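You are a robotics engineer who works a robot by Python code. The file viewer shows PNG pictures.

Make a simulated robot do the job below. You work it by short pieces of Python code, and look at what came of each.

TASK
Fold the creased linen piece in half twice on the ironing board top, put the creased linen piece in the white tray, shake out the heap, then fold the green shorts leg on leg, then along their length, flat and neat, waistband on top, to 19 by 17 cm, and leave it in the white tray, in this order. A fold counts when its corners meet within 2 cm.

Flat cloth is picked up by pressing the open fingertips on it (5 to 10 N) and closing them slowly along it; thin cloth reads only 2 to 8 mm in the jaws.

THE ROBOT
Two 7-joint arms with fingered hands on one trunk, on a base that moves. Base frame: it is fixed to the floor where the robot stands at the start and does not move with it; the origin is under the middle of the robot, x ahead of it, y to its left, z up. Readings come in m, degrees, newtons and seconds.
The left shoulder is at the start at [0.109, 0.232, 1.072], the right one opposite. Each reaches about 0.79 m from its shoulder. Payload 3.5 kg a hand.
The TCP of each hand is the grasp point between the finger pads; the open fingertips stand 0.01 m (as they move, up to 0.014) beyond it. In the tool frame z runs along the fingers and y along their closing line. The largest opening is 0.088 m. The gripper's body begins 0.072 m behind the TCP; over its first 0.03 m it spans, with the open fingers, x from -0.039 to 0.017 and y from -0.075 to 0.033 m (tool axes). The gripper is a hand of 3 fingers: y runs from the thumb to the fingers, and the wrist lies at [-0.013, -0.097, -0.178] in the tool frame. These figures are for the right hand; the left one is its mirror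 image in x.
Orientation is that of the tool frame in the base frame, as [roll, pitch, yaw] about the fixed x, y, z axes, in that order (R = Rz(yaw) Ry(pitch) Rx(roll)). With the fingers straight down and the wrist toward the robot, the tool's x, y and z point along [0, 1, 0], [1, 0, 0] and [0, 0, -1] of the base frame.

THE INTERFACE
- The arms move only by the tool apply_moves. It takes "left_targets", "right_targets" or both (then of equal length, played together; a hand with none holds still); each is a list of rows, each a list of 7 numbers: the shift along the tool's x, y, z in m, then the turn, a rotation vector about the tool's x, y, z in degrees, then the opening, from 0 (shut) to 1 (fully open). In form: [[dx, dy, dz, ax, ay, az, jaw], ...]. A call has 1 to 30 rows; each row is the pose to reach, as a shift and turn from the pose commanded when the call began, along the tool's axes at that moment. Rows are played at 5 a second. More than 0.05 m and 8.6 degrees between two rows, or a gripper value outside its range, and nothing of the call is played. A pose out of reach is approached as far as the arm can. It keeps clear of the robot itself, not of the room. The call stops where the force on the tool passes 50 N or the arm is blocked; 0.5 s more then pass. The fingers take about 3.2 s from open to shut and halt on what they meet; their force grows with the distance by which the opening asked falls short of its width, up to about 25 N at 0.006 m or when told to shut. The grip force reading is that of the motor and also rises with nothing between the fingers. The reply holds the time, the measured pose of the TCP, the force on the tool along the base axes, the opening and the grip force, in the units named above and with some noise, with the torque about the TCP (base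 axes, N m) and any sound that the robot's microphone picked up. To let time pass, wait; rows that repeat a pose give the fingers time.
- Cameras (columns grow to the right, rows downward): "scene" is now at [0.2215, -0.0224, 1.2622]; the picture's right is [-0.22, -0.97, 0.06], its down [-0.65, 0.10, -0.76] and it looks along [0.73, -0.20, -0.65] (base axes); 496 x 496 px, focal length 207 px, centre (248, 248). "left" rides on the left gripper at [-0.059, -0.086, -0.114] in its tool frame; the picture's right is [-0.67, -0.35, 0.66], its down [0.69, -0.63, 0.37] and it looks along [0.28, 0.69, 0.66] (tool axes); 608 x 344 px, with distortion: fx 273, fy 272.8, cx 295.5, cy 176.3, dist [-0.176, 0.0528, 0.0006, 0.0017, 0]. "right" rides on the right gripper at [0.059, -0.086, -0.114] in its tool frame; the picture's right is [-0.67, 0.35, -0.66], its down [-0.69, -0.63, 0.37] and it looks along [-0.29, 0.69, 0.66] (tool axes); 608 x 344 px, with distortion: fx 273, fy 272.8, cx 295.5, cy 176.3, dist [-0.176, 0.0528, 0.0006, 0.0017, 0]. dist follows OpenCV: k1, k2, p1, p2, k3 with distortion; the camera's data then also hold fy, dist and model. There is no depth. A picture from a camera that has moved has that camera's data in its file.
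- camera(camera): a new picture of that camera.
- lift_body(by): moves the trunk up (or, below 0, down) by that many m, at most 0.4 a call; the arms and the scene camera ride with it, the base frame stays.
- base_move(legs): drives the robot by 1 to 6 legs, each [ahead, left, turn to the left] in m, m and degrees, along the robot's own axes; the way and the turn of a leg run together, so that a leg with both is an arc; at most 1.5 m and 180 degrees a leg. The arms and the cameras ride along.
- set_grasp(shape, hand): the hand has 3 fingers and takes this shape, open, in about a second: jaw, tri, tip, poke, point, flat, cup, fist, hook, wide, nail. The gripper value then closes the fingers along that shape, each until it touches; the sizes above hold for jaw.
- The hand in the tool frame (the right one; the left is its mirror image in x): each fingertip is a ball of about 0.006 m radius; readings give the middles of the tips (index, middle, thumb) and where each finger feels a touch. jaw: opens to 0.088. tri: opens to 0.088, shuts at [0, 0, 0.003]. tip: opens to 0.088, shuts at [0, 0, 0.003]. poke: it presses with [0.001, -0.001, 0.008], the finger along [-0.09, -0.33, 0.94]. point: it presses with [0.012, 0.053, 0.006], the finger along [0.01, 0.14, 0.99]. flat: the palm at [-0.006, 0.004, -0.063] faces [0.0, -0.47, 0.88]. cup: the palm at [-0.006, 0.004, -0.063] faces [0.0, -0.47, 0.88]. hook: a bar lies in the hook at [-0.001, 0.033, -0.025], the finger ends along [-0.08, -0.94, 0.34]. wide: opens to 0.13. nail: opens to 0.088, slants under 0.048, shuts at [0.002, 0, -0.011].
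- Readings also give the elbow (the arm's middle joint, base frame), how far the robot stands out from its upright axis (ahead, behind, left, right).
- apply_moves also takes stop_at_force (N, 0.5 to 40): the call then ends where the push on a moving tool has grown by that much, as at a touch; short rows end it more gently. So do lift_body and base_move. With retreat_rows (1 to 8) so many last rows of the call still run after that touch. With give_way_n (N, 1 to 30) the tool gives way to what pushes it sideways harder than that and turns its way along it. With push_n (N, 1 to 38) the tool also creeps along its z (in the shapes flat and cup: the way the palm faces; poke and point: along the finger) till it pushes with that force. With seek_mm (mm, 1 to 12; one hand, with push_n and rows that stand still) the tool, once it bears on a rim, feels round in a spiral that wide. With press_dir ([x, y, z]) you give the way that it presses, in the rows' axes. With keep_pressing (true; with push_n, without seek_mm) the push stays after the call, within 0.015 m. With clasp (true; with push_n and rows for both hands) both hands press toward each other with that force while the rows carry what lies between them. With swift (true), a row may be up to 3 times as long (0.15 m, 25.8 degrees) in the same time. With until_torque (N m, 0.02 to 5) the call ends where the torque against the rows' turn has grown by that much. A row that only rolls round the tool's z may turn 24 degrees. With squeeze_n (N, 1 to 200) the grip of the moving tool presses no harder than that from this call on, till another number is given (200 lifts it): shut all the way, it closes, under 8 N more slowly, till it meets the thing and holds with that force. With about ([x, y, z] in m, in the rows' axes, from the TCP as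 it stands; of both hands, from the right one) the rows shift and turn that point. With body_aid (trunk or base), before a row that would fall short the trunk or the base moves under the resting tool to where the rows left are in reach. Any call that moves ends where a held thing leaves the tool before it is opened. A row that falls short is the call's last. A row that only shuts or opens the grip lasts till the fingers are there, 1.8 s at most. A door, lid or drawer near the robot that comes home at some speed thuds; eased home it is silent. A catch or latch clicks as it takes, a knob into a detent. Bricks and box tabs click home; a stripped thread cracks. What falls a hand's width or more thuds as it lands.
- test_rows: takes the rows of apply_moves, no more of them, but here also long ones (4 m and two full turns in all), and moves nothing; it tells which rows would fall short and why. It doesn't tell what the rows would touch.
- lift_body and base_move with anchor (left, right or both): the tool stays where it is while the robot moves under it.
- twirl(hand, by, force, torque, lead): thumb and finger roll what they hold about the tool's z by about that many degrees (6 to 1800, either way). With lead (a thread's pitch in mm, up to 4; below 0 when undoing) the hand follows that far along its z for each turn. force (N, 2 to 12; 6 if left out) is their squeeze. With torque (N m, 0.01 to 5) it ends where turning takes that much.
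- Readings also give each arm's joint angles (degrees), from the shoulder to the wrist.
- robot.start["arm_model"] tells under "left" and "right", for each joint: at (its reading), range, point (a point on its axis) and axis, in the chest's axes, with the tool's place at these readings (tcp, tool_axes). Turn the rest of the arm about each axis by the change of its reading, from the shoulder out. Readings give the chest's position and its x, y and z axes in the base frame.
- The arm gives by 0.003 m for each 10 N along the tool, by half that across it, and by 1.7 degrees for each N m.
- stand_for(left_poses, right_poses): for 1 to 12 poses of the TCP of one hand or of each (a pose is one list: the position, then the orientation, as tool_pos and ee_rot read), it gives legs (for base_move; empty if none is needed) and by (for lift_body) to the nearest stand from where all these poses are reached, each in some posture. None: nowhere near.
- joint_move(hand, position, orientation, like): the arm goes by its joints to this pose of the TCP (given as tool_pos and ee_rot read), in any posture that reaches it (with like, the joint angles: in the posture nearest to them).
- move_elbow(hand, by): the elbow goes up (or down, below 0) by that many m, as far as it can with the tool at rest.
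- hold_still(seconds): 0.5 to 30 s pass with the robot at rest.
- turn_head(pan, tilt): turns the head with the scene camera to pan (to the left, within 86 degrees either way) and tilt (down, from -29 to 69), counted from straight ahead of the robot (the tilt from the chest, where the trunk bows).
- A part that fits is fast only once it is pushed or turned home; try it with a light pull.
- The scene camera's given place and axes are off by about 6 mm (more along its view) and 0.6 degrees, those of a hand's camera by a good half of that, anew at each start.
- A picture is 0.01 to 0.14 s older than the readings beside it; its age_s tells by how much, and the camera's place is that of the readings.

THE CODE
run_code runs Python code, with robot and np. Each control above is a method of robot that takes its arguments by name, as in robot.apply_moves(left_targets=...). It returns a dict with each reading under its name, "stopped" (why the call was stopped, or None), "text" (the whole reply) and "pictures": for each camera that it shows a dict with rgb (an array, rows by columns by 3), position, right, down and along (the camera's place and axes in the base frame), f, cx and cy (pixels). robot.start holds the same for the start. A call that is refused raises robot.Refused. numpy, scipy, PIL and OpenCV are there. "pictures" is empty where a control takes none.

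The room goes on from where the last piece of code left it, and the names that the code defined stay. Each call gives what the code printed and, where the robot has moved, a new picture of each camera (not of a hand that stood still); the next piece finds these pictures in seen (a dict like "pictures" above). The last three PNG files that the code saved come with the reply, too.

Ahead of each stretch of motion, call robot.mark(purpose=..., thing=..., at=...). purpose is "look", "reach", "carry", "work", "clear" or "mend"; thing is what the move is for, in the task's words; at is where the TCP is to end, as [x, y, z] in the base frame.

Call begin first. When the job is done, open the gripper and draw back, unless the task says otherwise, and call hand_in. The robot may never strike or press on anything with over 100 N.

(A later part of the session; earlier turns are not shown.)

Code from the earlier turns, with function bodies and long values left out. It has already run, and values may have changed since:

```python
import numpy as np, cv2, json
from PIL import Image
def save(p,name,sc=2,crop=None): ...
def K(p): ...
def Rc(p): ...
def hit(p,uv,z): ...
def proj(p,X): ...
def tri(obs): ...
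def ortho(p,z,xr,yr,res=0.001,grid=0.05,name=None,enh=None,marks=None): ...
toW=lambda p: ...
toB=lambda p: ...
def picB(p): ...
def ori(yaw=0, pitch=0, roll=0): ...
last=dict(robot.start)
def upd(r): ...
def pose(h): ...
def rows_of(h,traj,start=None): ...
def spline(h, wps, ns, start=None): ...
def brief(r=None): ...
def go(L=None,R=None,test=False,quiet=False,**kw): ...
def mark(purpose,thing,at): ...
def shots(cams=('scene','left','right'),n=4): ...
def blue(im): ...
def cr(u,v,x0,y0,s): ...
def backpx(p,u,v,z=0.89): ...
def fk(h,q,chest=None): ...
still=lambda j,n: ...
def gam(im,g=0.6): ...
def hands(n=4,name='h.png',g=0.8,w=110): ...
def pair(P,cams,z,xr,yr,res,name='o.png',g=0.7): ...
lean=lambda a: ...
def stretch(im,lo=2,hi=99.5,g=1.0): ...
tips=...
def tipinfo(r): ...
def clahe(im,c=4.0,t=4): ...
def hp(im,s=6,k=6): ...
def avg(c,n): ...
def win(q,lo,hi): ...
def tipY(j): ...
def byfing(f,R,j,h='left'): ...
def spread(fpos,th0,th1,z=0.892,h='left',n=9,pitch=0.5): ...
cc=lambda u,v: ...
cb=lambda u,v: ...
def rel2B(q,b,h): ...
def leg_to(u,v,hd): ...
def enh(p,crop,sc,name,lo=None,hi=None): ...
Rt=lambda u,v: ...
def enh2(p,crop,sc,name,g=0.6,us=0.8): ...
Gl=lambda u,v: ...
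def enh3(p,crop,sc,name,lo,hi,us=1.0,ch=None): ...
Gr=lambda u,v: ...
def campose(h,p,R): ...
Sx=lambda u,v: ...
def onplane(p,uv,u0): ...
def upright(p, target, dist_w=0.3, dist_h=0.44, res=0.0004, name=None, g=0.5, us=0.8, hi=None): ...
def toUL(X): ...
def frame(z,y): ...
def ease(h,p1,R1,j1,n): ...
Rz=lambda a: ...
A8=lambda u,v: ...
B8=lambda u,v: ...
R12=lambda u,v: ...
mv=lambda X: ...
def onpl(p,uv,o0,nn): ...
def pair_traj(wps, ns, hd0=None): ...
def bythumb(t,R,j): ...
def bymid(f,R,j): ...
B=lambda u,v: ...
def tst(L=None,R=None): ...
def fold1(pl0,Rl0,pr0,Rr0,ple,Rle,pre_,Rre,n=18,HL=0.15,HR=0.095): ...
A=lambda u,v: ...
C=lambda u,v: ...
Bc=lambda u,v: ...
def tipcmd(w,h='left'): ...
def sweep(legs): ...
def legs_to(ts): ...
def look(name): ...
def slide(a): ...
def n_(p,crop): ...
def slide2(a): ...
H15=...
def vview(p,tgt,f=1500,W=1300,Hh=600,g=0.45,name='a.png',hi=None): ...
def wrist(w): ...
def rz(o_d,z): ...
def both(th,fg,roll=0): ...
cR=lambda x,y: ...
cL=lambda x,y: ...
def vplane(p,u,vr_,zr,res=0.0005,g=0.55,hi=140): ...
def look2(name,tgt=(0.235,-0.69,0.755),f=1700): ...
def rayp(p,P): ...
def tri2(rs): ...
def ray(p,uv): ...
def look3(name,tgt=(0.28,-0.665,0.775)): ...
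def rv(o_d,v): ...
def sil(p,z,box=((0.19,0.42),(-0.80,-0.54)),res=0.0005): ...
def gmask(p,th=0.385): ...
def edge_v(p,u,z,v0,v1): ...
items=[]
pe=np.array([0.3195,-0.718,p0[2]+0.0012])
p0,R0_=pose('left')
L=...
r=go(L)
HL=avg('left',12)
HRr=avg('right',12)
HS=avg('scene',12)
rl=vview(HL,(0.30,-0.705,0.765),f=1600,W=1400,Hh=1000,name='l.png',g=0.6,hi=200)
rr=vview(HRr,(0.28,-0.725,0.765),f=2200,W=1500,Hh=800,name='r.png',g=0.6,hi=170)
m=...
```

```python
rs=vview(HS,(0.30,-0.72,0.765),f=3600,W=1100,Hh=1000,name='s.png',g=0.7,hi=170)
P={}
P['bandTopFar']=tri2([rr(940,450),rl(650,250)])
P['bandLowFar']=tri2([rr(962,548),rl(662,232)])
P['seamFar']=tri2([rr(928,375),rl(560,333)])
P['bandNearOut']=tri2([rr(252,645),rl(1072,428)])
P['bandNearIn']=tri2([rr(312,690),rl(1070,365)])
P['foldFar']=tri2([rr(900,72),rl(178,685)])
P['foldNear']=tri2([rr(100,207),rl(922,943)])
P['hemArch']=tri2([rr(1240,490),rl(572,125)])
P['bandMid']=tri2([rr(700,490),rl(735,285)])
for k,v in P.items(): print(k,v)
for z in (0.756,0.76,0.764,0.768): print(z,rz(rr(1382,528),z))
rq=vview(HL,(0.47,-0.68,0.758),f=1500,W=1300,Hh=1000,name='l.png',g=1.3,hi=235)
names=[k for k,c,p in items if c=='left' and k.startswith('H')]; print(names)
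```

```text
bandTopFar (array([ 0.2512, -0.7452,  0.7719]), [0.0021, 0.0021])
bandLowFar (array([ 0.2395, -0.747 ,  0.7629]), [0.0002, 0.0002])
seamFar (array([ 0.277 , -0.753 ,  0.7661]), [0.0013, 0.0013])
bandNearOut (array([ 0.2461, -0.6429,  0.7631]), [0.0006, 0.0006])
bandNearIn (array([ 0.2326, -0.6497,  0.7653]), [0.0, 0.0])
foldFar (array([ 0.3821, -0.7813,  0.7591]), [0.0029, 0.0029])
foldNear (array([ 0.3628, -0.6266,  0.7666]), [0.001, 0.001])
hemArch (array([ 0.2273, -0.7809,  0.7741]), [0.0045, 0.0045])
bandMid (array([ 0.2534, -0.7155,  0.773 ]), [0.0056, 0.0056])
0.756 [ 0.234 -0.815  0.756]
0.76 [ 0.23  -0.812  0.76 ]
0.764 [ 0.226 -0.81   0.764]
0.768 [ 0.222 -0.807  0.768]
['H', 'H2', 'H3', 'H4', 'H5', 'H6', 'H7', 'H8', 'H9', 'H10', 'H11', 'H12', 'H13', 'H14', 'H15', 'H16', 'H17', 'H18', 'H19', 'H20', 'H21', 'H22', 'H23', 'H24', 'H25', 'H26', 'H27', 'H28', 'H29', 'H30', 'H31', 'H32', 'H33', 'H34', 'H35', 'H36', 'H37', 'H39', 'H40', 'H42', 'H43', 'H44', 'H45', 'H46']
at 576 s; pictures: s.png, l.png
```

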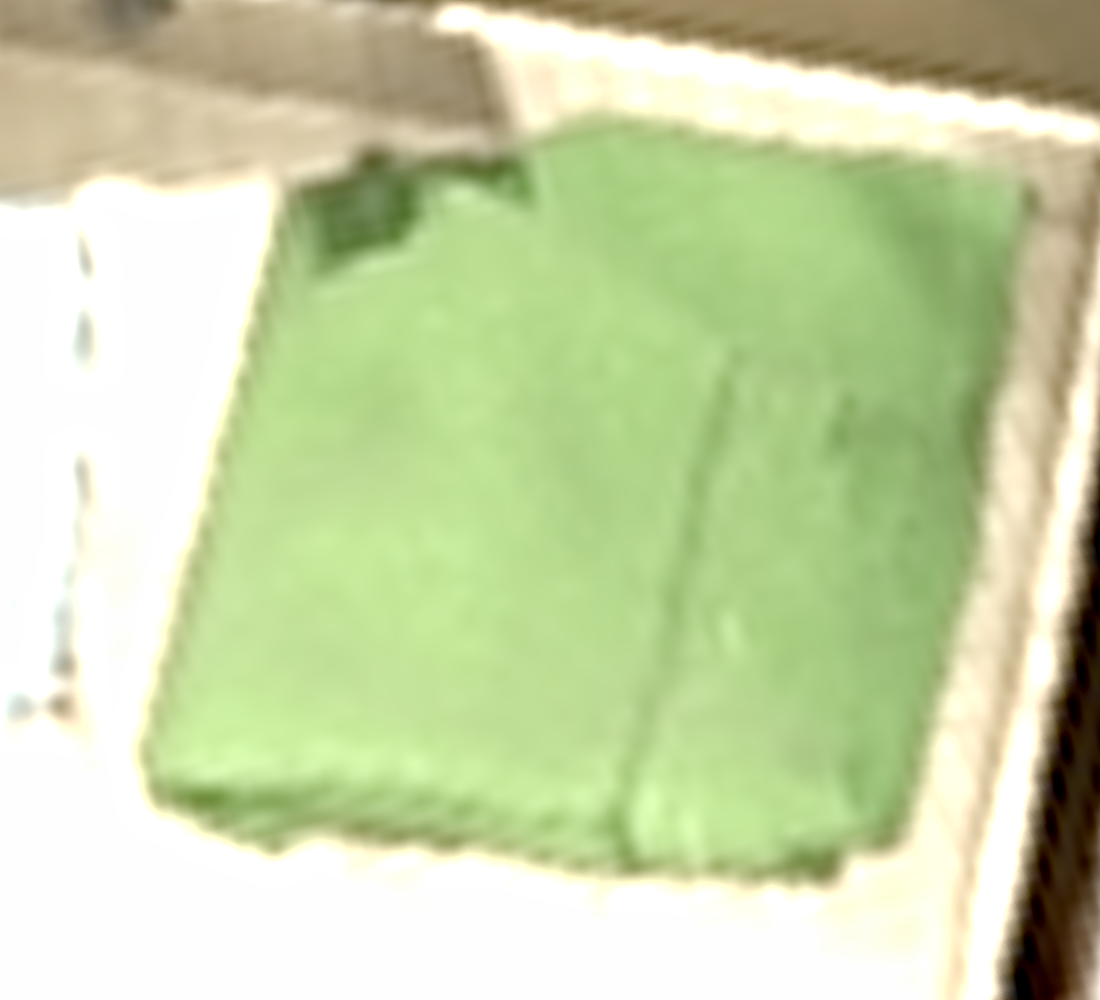

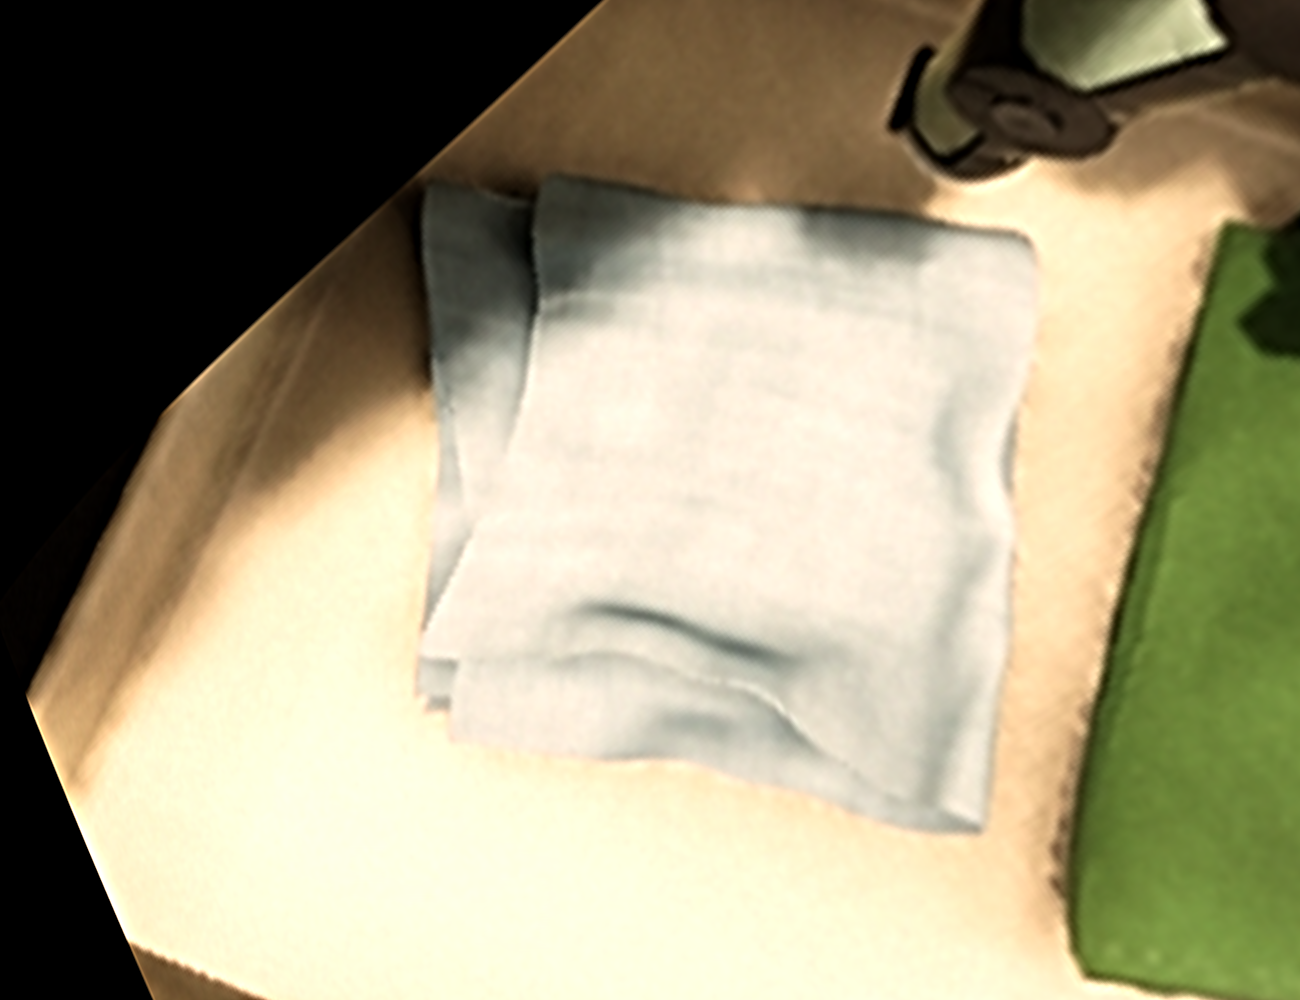

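```python
print(HL['position'])
for nm,xy in [('lowFar',(428,183)),('topFar',(548,175)),('c_top',(420,657)),('c_a',(425,708)),('c_b',(417,692)),('c_c',(450,740)),('foldNear',(982,831)),('foldFar',(1030,238))]:
    print(nm,[rz(rq(*xy),z)[:2].tolist() for z in (0.749,0.755,0.765)])
rs=vview(HS,(0.47,-0.69,0.755),f=4200,W=1100,Hh=900,name='s.png',g=1.5,hi=240)
rr2=vview(HRr,(0.47,-0.69,0.755),f=4200,W=1300,Hh=700,name='r.png',g=1.3,hi=240)
# which stored pictures show the far corners
cand=[]
for k,c,p in items:
    if p['rgb'].shape[0]==496: continue
    uv=proj(p,[(0.53,-0.755,0.755)])[0]
    if 10<uv[0]<598 and 10<uv[1]<334: cand.append((round(float(np.linalg.norm(p['position']-np.array((0.53,-0.755,0.755)))),2),k,c,np.round(p['position'],2).tolist(),uv.round().tolist()))
for x in sorted(cand,key=lambda x:x[0])[:20]: print(x)
```

```text
[ 0.44812662 -0.62693536  1.0501    ]
lowFar [[0.541, -0.727], [0.539, -0.725], [0.536, -0.722]]
topFar [[0.518, -0.739], [0.516, -0.737], [0.514, -0.733]]
c_top [[0.501, -0.634], [0.5, -0.634], [0.498, -0.634]]
c_a [[0.496, -0.626], [0.495, -0.626], [0.493, -0.626]]
c_b [[0.499, -0.628], [0.498, -0.628], [0.496, -0.628]]
c_c [[0.489, -0.622], [0.488, -0.622], [0.487, -0.622]]
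foldNear [[0.385, -0.645], [0.387, -0.645], [0.389, -0.644]]
foldFar [[0.418, -0.765], [0.418, -0.762], [0.419, -0.757]]
(0.35, 'H15', 'left', [0.4, -0.45, 0.86], [241.0, 306.0])
(0.36, 'HR40', None, [0.22, -0.62, 0.87], [393.0, 114.0])
(0.37, 'HR41', None, [0.21, -0.63, 0.87], [392.0, 112.0])
(0.39, 'H7', 'left', [0.23, -0.64, 0.98], [503.0, 328.0])
(0.42, 'seen', 'left', [0.56, -0.48, 1.06], [241.0, 254.0])
(0.45, 'seen', 'right', [0.16, -0.63, 0.98], [278.0, 170.0])
(0.45, 'HR38', None, [0.13, -0.65, 0.92], [255.0, 44.0])
(0.45, 'HR39', None, [0.13, -0.66, 0.92], [255.0, 44.0])
(0.45, 'HR42', None, [0.13, -0.66, 0.92], [255.0, 42.0])
(0.58, 'H43', 'right', [0.01, -0.65, 0.98], [264.0, 74.0])
(0.58, 'H44', 'right', [0.01, -0.65, 0.98], [264.0, 75.0])
(0.58, 'H45', 'right', [0.01, -0.65, 0.98], [264.0, 75.0])
(0.58, 'H46', 'right', [0.01, -0.65, 0.98], [264.0, 75.0])
(0.58, 'HRr', None, [0.01, -0.65, 0.98], [264.0, 75.0])
(0.65, 'RB_', None, [0.28, -0.31, 1.16], [341.0, 257.0])
(0.77, 'H', 'right', [-0.16, -0.55, 1.03], [303.0, 85.0])
(0.77, 'H33', 'right', [-0.16, -0.55, 1.03], [303.0, 85.0])
(0.77, 'H34', 'right', [-0.16, -0.55, 1.03], [303.0, 85.0])
(0.77, 'H35', 'right', [-0.16, -0.55, 1.03], [303.0, 85.0])
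(0.77, 'H36', 'right', [-0.16, -0.55, 1.03], [303.0, 85.0])
at 576 s; pictures: s.png, r.png
```

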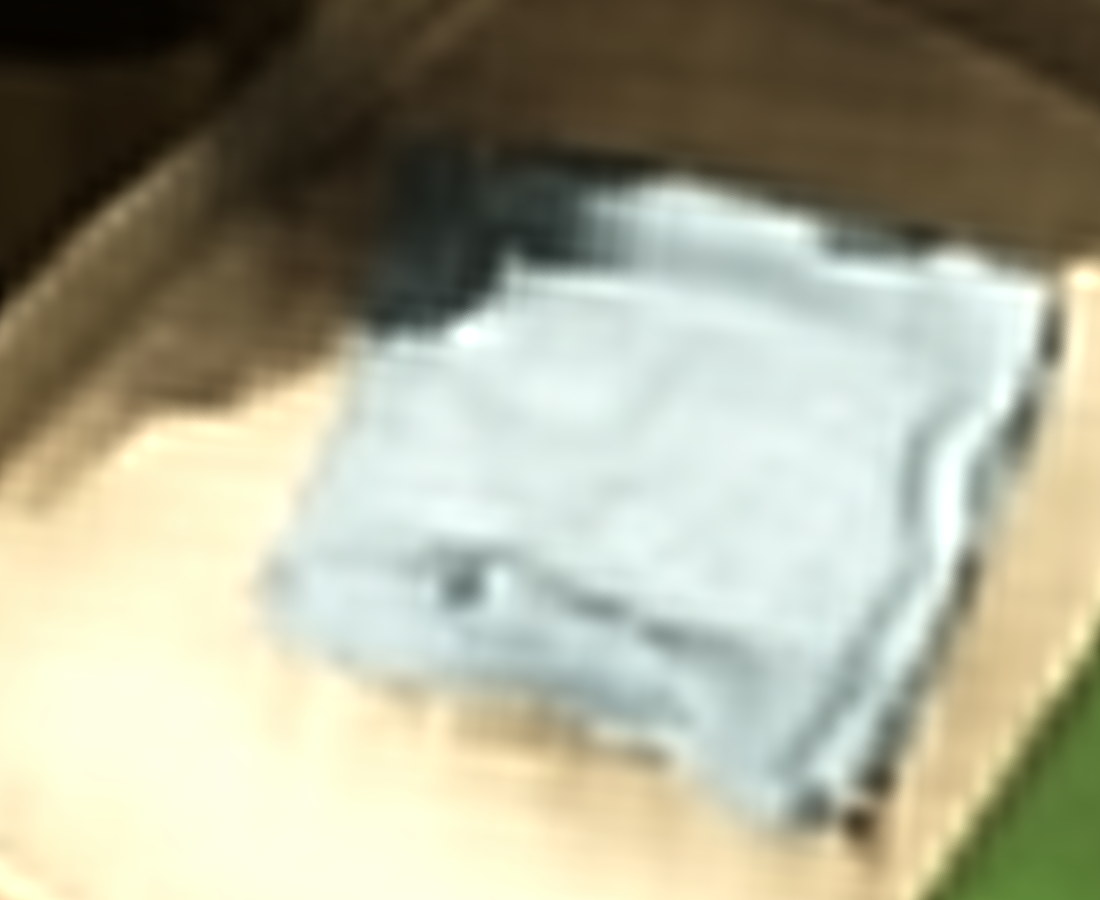

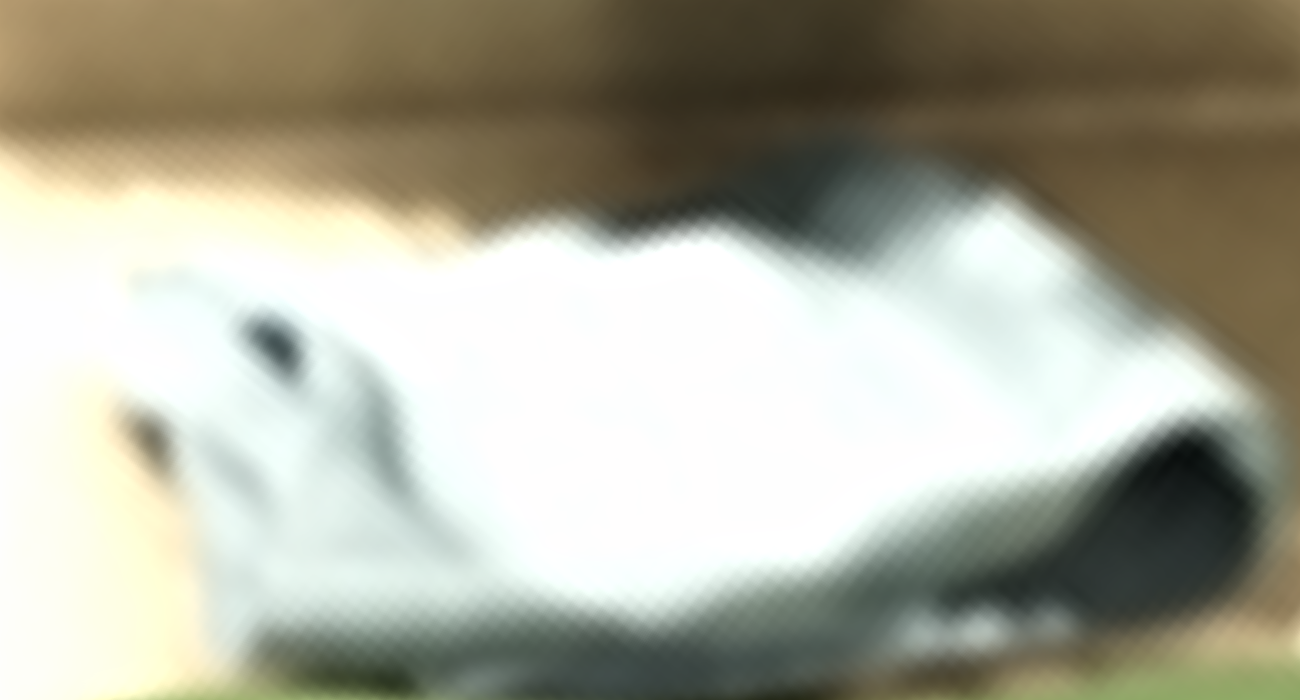

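```python
ra=vview(H49['left'],(0.40,-0.645,0.752),f=1500,W=1000,Hh=700,name='a.png',g=1.3,hi=235)
rb=vview(H50['left'],(0.40,-0.645,0.752),f=1500,W=1000,Hh=700,name='l.png',g=1.3,hi=235)
rc=vview(H15['left'],(0.44,-0.64,0.752),f=1500,W=1400,Hh=600,name='r.png',g=1.2,hi=240)
```

```text
at 576 s; pictures: a.png, l.png, r.png
```

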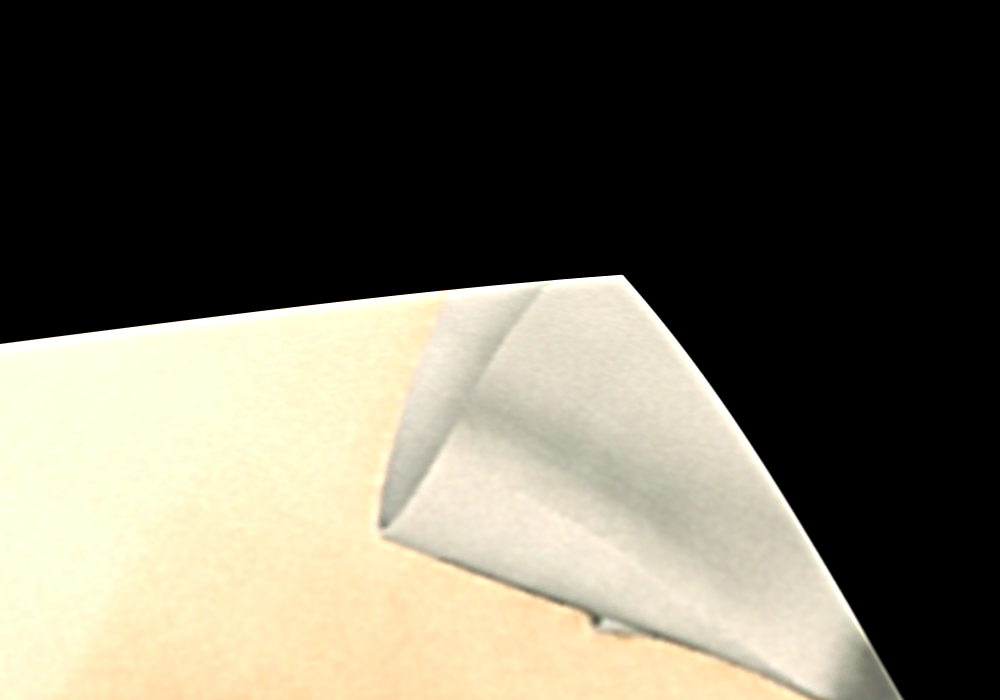

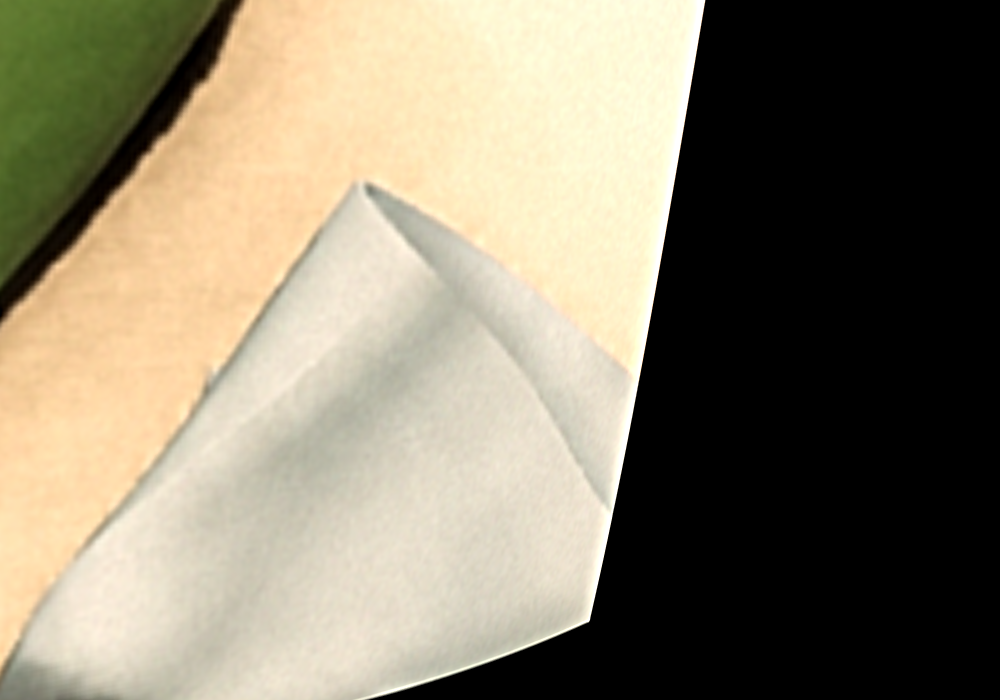

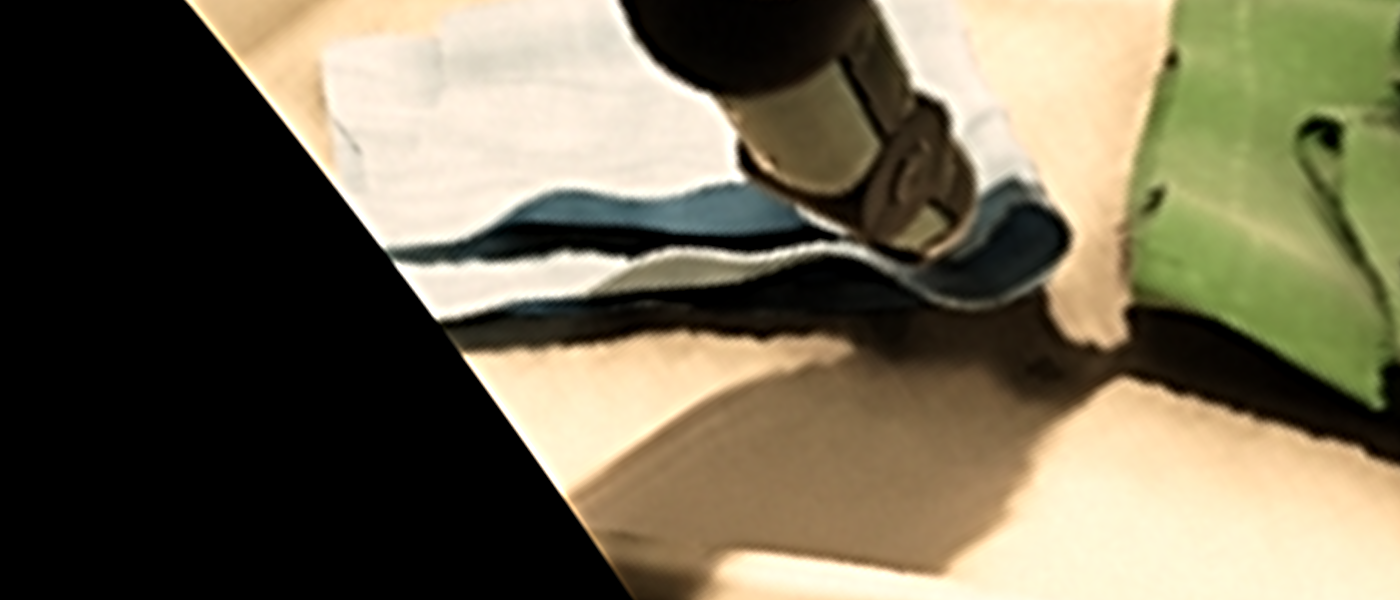

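```python
M1=tri2([ra(383,527),rq(982,831),rc(1068,238)]); print('M1',M1)
print('tip',[rz(ra(595,622),z) for z in (0.748,0.752)],[rz(rb(213,370),z) for z in (0.748,0.752)])
print('bottom near edge',[rz(rc(*xy),0.748) for xy in [(450,325),(600,318),(750,315),(880,310),(930,305)]])
print('2nd layer edge',[rz(rc(*xy),0.756) for xy in [(450,320),(600,295),(850,250),(970,305)]])
rc=vview(H15['left'],(0.42,-0.655,0.752),f=2400,W=1400,Hh=600,name='r.png',g=0.5,hi=70)
vview(HRr,(0.40,-0.69,0.752),f=5000,W=1400,Hh=500,name='a.png',g=0.9,hi=240)
# older close pictures of the linen
cand=[]
for k,c,p in items:
    if p['rgb'].shape[0]==496 or 'f32' not in p: continue
    uv=proj(p,[(0.39,-0.66,0.752)])[0]
    if 10<uv[0]<598 and 10<uv[1]<334 and not (uv[0]<330 and uv[1]>125 and c=='left'): cand.append((round(float(np.linalg.norm(p['position']-np.array((0.39,-0.66,0.752)))),2),k,c,np.round(p['position'],2).tolist(),uv.round().tolist()))
for x in sorted(cand,key=lambda x:x[0])[:25]: print(x)
```

```text
M1 (array([ 0.3874, -0.6447,  0.7657]), [0.0026, 0.0014, 0.0012])
tip [array([ 0.385, -0.663,  0.748]), array([ 0.386, -0.663,  0.752])] [array([ 0.385, -0.664,  0.748]), array([ 0.386, -0.664,  0.752])]
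bottom near edge [array([ 0.476, -0.632,  0.748]), array([ 0.455, -0.638,  0.748]), array([ 0.433, -0.644,  0.748]), array([ 0.414, -0.65 ,  0.748]), array([ 0.407, -0.653,  0.748])]
2nd layer edge [array([ 0.471, -0.621,  0.756]), array([ 0.453, -0.632,  0.756]), array([ 0.42 , -0.653,  0.756]), array([ 0.401, -0.64 ,  0.756])]
(0.1, 'H25', 'left', [0.44, -0.67, 0.84], [515.0, 192.0])
(0.12, 'H13', 'left', [0.4, -0.7, 0.87], [563.0, 193.0])
(0.13, 'H12', 'left', [0.4, -0.72, 0.87], [570.0, 140.0])
(0.13, 'H17', 'left', [0.47, -0.69, 0.85], [447.0, 122.0])
(0.13, 'H19', 'left', [0.46, -0.67, 0.86], [429.0, 168.0])
(0.13, 'H22', 'left', [0.46, -0.63, 0.86], [432.0, 244.0])
(0.13, 'H23', 'left', [0.47, -0.66, 0.85], [414.0, 209.0])
(0.15, 'H18', 'left', [0.46, -0.69, 0.89], [518.0, 214.0])
(0.16, 'H20', 'left', [0.45, -0.67, 0.9], [513.0, 259.0])
(0.17, 'H11', 'left', [0.41, -0.7, 0.91], [559.0, 230.0])
(0.19, 'H16', 'left', [0.48, -0.72, 0.9], [450.0, 162.0])
(0.2, 'H24', 'left', [0.51, -0.67, 0.91], [436.0, 197.0])
(0.2, 'H26', 'left', [0.49, -0.64, 0.92], [429.0, 227.0])
(0.21, 'H14', 'left', [0.5, -0.66, 0.93], [439.0, 220.0])
(0.21, 'HR40', None, [0.22, -0.62, 0.87], [304.0, 105.0])
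(0.22, 'HR41', None, [0.21, -0.63, 0.87], [305.0, 101.0])
(0.23, 'H15', 'left', [0.4, -0.45, 0.86], [351.0, 239.0])
(0.24, 'H6', 'left', [0.27, -0.65, 0.96], [539.0, 299.0])
(0.26, 'H4', 'left', [0.31, -0.65, 1.0], [429.0, 233.0])
(0.27, 'H7', 'left', [0.23, -0.64, 0.98], [465.0, 200.0])
(0.28, 'H', 'left', [0.42, -0.58, 1.02], [377.0, 239.0])
(0.28, 'H36', 'left', [0.42, -0.58, 1.02], [377.0, 239.0])
(0.28, 'H37', 'left', [0.45, -0.57, 1.01], [348.0, 214.0])
(0.29, 'H40', 'left', [0.45, -0.57, 1.02], [351.0, 221.0])
(0.29, 'H42', 'left', [0.45, -0.57, 1.02], [351.0, 221.0])
at 576 s; pictures: r.png, a.png
```

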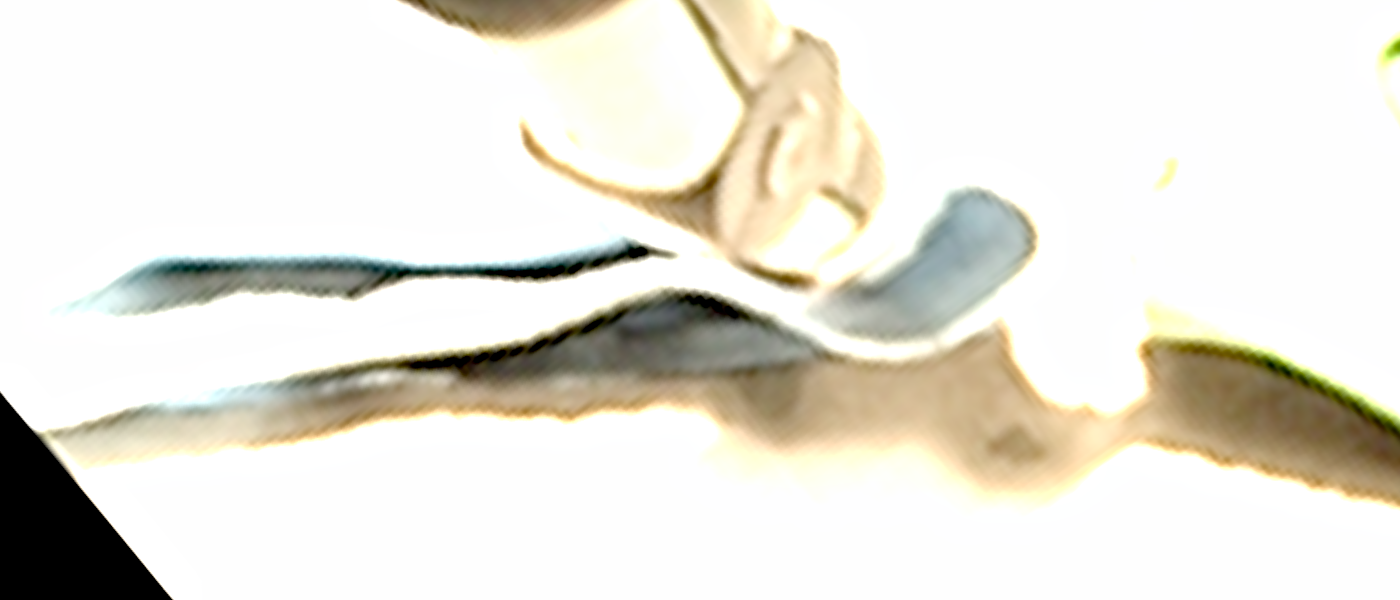

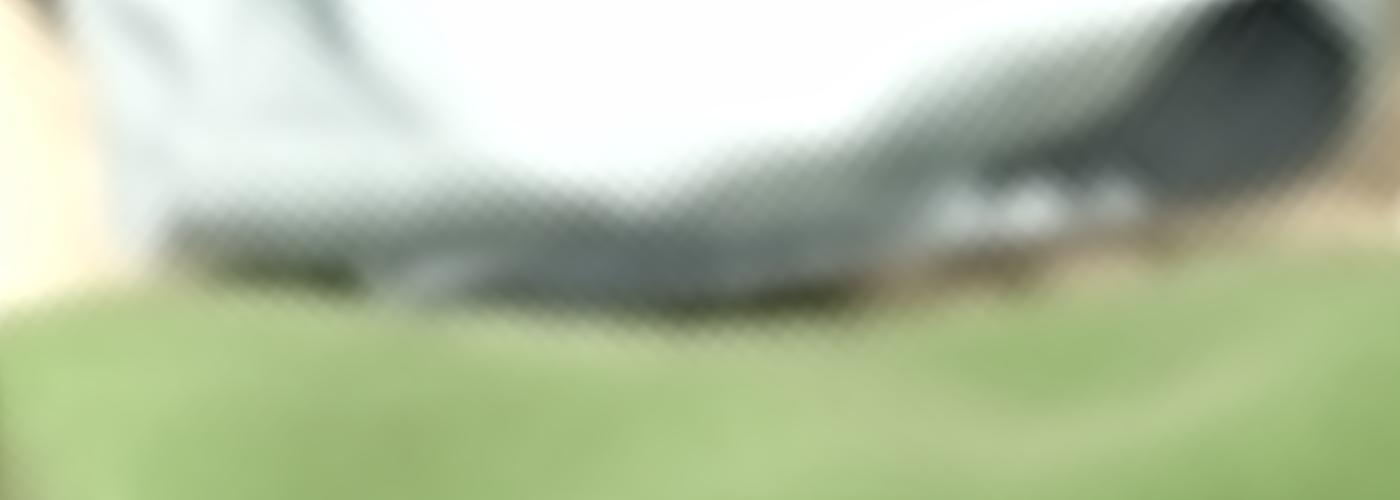

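```python
ims=[]; RY={}
for k in ('H25','H17','H22','H23','H12','H4'):
    p=globals()[k]['left']; d=np.linalg.norm(p['position']-np.array((0.39,-0.66,0.755)))
    RY[k]=vview(p,(0.395,-0.66,0.755),f=d*6000,W=500,Hh=450,name='t.png',g=1.2,hi=240)
    im=np.array(Image.open('t.png')); cv2.putText(im,k,(5,20),0,0.7,(255,0,0),2)
    o,a=RY[k](250,225); a=a/np.linalg.norm(a); rt=np.cross(a,[0,0,1]); rt/=np.linalg.norm(rt); dn=np.cross(a,rt)
    for X,col in (((0.3874,-0.6447,0.7657),(255,0,0)),((0.385,-0.663,0.750),(0,0,255))):
        w=np.array(X)-o; cv2.circle(im,(int(250+d*6000*(w@rt)/(w@a)),int(225+d*6000*(w@dn)/(w@a))),4,col,1)
    ims.append(im)
import os; os.remove('t.png')
Image.fromarray(np.vstack([np.hstack(ims[:3]),np.hstack(ims[3:])])).save('a.png')
print([(k,c,np.round(p['position'],2).tolist()) for k,c,p in items if p['rgb'].shape[0]!=496 and not k.startswith(('H','G'))])
```

```text
[('seen', 'left', [0.56, -0.48, 1.06]), ('seen', 'right', [0.16, -0.63, 0.98]), ('P0', 'left', [0.33, 0.07, 1.16]), ('P0', 'right', [0.35, -0.24, 1.16]), ('LB', None, [0.33, -0.0, 1.16]), ('RB_', None, [0.28, -0.31, 1.16]), ('P1', 'left', [0.34, 0.01, 1.25]), ('P1', 'right', [0.25, -0.21, 1.25]), ('P2', 'left', [0.59, 0.01, 1.25]), ('P2', 'right', [0.56, -0.22, 1.25]), ('P3', 'left', [0.77, -0.24, 1.06]), ('P3', 'right', [0.59, -0.32, 1.06]), ('P4', 'left', [0.77, -0.24, 1.0]), ('P4', 'right', [0.59, -0.32, 1.0]), ('P5', 'left', [0.76, -0.23, 1.0]), ('P5', 'right', [0.6, -0.31, 1.0]), ('P6', 'left', [0.76, -0.23, 1.02]), ('P6', 'right', [0.6, -0.31, 1.02]), ('P7', 'left', [0.76, -0.23, 1.02]), ('P7', 'right', [0.6, -0.32, 1.0]), ('P8', 'left', [0.77, -0.14, 1.05]), ('P8', 'right', [0.6, -0.22, 1.07]), ('P9', 'left', [0.77, -0.02, 0.96]), ('P9', 'right', [0.61, -0.11, 1.02]), ('P10',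 'left', [0.79, 0.01, 1.07]), ('P10', 'right', [0.56, -0.1, 1.08]), ('P11', 'left', [0.77, -0.14, 1.02]), ('P11', 'right', [0.6, -0.04, 1.02]), ('P12', 'left', [0.77, -0.15, 1.0]), ('P12', 'right', [0.62, -0.04, 1.0]), ('P13', 'left', [0.77, -0.15, 1.02]), ('P13', 'right', [0.62, -0.04, 1.03]), ('P14', 'left', [0.82, -0.21, 1.0]), ('P14', 'right', [0.62, -0.04, 1.03]), ('P15', 'left', [0.8, -0.21, 1.05]), ('P15', 'right', [0.62, -0.06, 1.06]), ('P16', 'left', [0.79, -0.18, 1.23]), ('P16', 'right', [0.6, -0.09, 1.26]), ('P17', 'left', [0.77, -0.23, 1.09]), ('P17', 'right', [0.6, -0.15, 1.12]), ('P18', 'left', [0.8, -0.22, 1.02]), ('P18', 'right', [0.61, -0.05, 1.02]), ('P19', 'left', [0.8, -0.23, 1.01]), ('P19', 'right', [0.6, -0.07, 1.01]), ('P20', 'left', [0.79, -0.19, 1.07]), ('P20', 'right', [0.55, -0.13, 1.07]), ('P21', 'left', [0.78, -0.21, 1.04]), ('P21', 'right', [0.59, -0.41, 1.05]), ('old', None, [0.74, 0.34, 1.12]), ('o11', None, [0.49, -0.05, 1.25]), ('o12', None, [0.69, -0.14, 1.25])]
at 576 s; pictures: a.png
```

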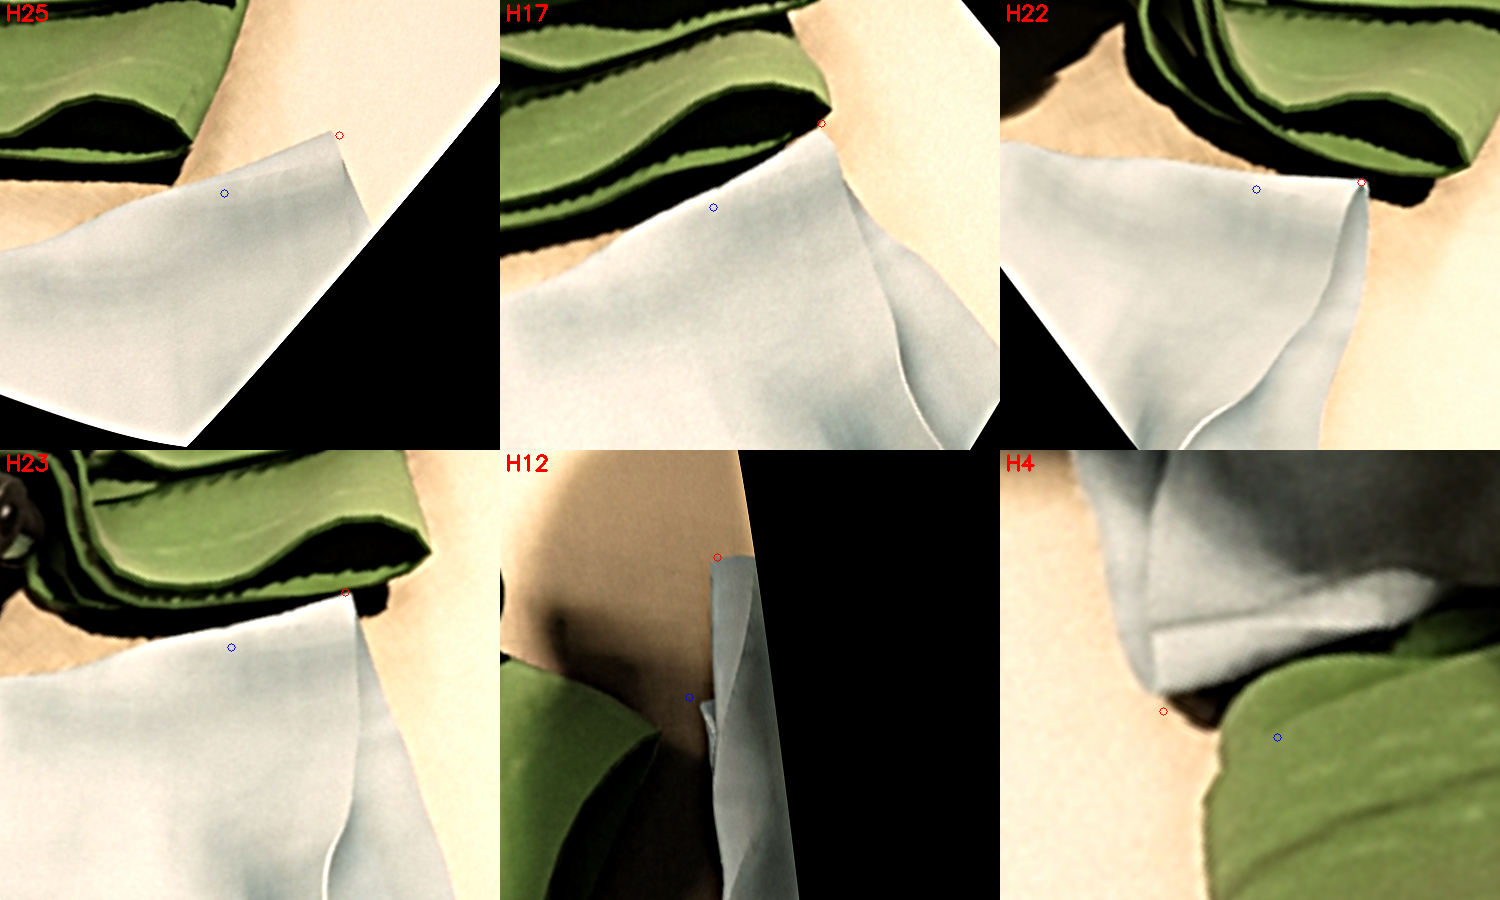

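```python
ims=[]
for k,c in (('P21','left'),('P21','right'),('S1','scene')):
    p=globals()[k]; p=p[c] if c in p else p
    im=gam(p['rgb']); im=cv2.resize(im,(int(im.shape[1]*344/im.shape[0]),344)); ims.append(im)
Image.fromarray(np.hstack(ims)).save('a.png')
def lin(im): return (np.clip(im/235.,0,1)**1.6*255).astype(np.uint8)
a=ortho(HL,0.756,(0.36,0.58),(-0.80,-0.58),res=0.00025,grid=0.02,enh=lin,name='o.png')
print(last['chest position'], toB(last['chest position']))
```

```text
[0.2024, -0.1783, 1.1679] [ 0.15518436 -0.2206229   1.1679    ]
at 576 s; pictures: a.png, o.png
```

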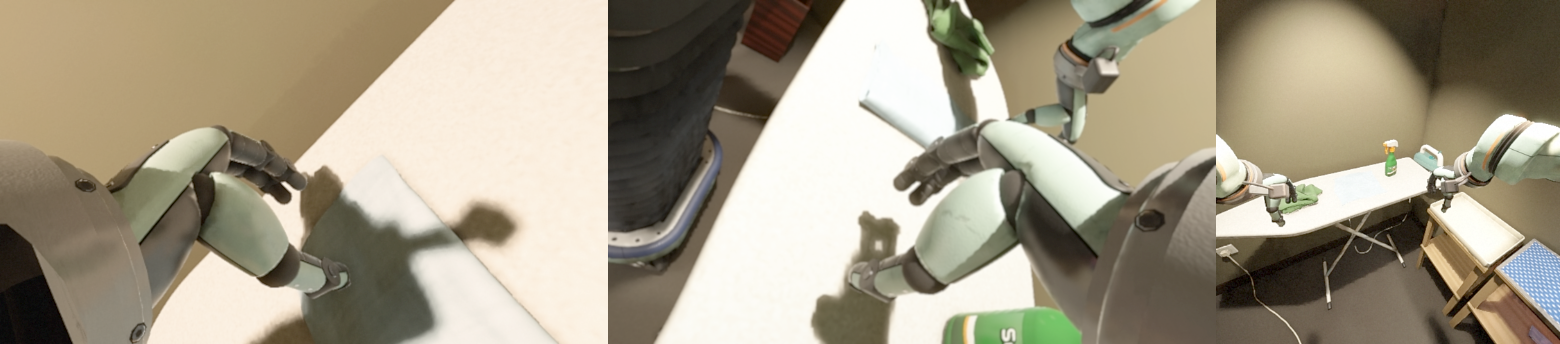

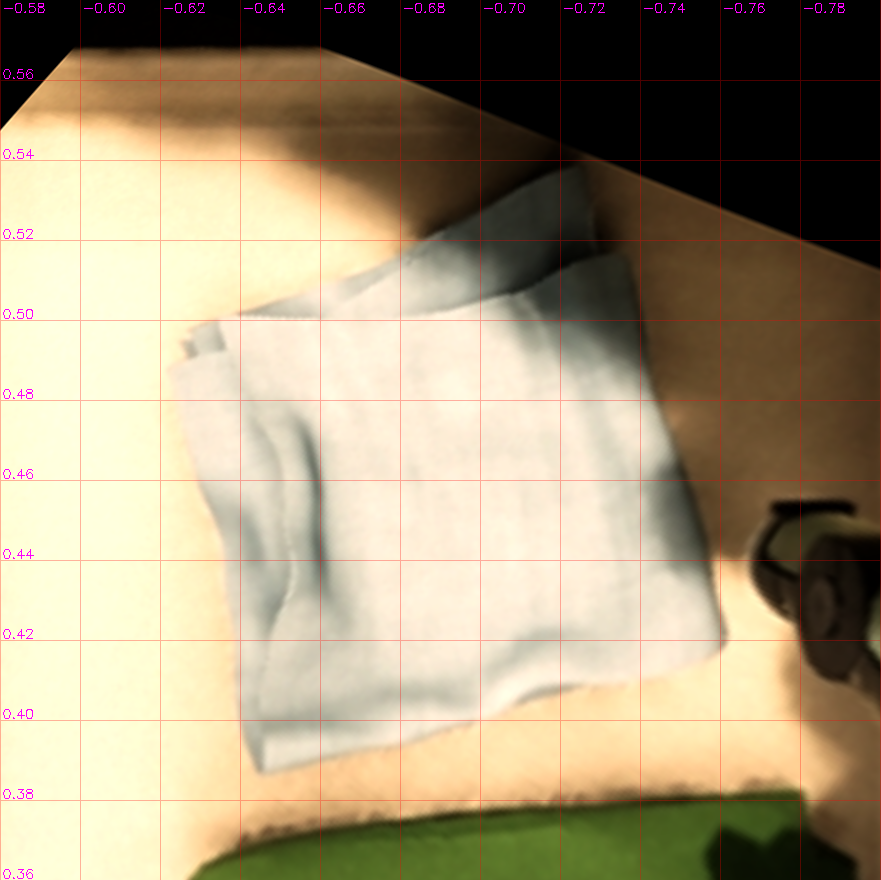

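```python
def ru(o_d,u): o,d=o_d; return np.round(o+d*(u-o[0])/d[0],4)
for xy,u in [((1190,410),0.414),((1275,480),0.418),((1080,465),0.410),((950,490),0.408),((850,555),0.403),((660,615),0.397),((450,600),0.393),((260,630),0.388),((1150,640),0.414)]: print(xy,ru(rr2(*xy),u))
# left anchor
RLa=ori(-90,15,-8); jl=0.1
pa=np.array([0.488,-0.668,0.757])
for t in ([0,-tipY(jl),0.003],[-0.005,tipY(jl),0.003],[0.009,tipY(jl),0.003]): print('Ltip',(pa+RLa@np.array(t)).round(4))
print('Lwrist',wrist((pa,RLa)).round(3),'cam',campose('left',pa,RLa)['position'].round(3),proj(campose('left',pa,RLa),[(0.495,-0.626,0.75),(0.388,-0.645,0.765),(0.387,-0.664,0.75),(0.418,-0.76,0.76)]).round())
RRa=ori(-12,18,0); w=bythumb((0.420,-0.729,0.7595),RRa,0.12); print('R',w[0].round(4),(w[0]+RRa@np.array([-0.013,-0.097,-0.178])).round(3))
q=campose('right',w[0],RRa); print(q['position'].round(3),proj(q,[(0.495,-0.626,0.75),(0.388,-0.645,0.765),(0.387,-0.664,0.75),(0.418,-0.76,0.76)]).round())
print(tst([(pa+[0,0.02,0.08],RLa,jl),(pa,RLa,jl)],[(w[0]+[-0.05,0,0.08],RRa,0.12),w]))
```

```text
(1190, 410) [ 0.414  -0.745   0.7732]
(1275, 480) [ 0.418  -0.7561  0.7619]
(1080, 465) [ 0.41   -0.7323  0.7691]
(950, 490) [ 0.408  -0.7177  0.7677]
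(850, 555) [ 0.403  -0.7063  0.7629]
(660, 615) [ 0.397  -0.6852  0.7599]
(450, 600) [ 0.393  -0.6627  0.765 ]
(260, 630) [ 0.388  -0.6429  0.7652]
(1150, 640) [ 0.414  -0.7421  0.7441]
Ltip [ 0.4876 -0.6583  0.7513]
Ltip [ 0.4826 -0.679   0.7576]
Ltip [ 0.4965 -0.6795  0.7557]
Lwrist [ 0.526 -0.529  0.9  ] cam [ 0.445 -0.554  0.852] [[322. 301.]
 [478. 112.]
 [461. 121.]
 [343.  99.]]
R [ 0.4301 -0.7311  0.7655] [ 0.283 -0.713  0.905]
[ 0.328 -0.649  0.847] [[155.  76.]
 [ 97. 192.]
 [129. 243.]
 [313. 269.]]
every row is in reach |
at 576 s; pictures: scene
```

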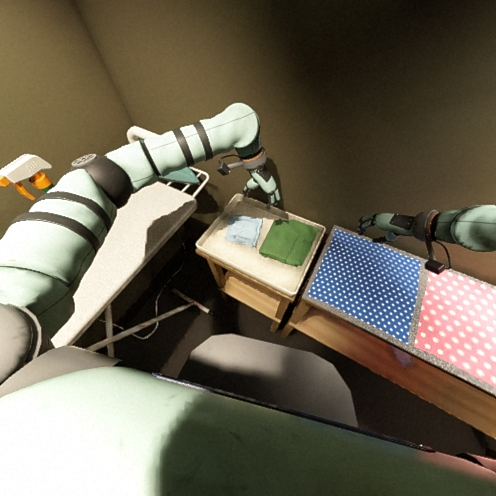

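```python
RLa=ori(-82,0,0); pa=np.array([0.487,-0.664,0.768])
L=spline('left',[((0.45,-0.675,0.875),ori(-128,-12,0),0.4),((0.485,-0.664,0.805),ori(-86,-2,0),0.12),(pa,RLa,0.1)],[7,7,4])
w=bythumb((0.419,-0.724,0.787),RRa,0.12)
Rw=spline('right',[((0.24,-0.735,0.885),ori(-10,14,-5),0.2),((0.39,-0.727,0.835),RRa,0.12),w],[7,7,4])
print(tst(L,Rw)); print(np.array([wrist(x) for x in L[::3]]).round(3))
d=min(np.linalg.norm(a[0]-b[0]) for a,b in zip(L,Rw)); print(d)
mark('mend','creased linen piece',pa)
r=go(L,Rw); print('leant' in r['text'])
def look4(name):
    H={c:avg(c,6) for c in ['left','right']}; globals()[name]=H
    a=vview(H['right'],(0.41,-0.68,0.757),f=800,W=1300,Hh=650,name='r.png',g=0.9,hi=245)
    b=vview(H['left'],(0.445,-0.655,0.755),f=650,W=1200,Hh=800,name='l.png',g=0.9,hi=245)
    return a,b
qa,qb=look4('K1')
```

```text
every row is in reach | 
[[ 0.456 -0.687  1.114]
 [ 0.479 -0.661  1.094]
 [ 0.496 -0.637  1.069]
 [ 0.502 -0.604  1.036]
 [ 0.498 -0.578  0.998]
 [ 0.489 -0.569  0.966]]
0.08854067838275997
t 581.2 stopped None
left [ 0.4864 -0.6645  0.7674] ypr [-82.    0.1  -0.2] F [ 0.2 -0.3 -1.3] gap 0.0095 gf 0.0 elb [ 0.626 -0.323  1.015] q [46.3, 47.8, -59.4, 95.6, 45.5, -64.0, 73.7]
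right [ 0.4295 -0.7262  0.7924] ypr [-11.7  18.1   0. ] F [-0.5 -0.2 -1.6] gap 0.0095 gf 0.0 elb [ 0.05  -0.613  1.078] q [79.5, 16.1, -97.6, 55.2, 121.2, -6.4, -30.6]
False
at 581 s; pictures: scene, right, left, r.png, l.png
```

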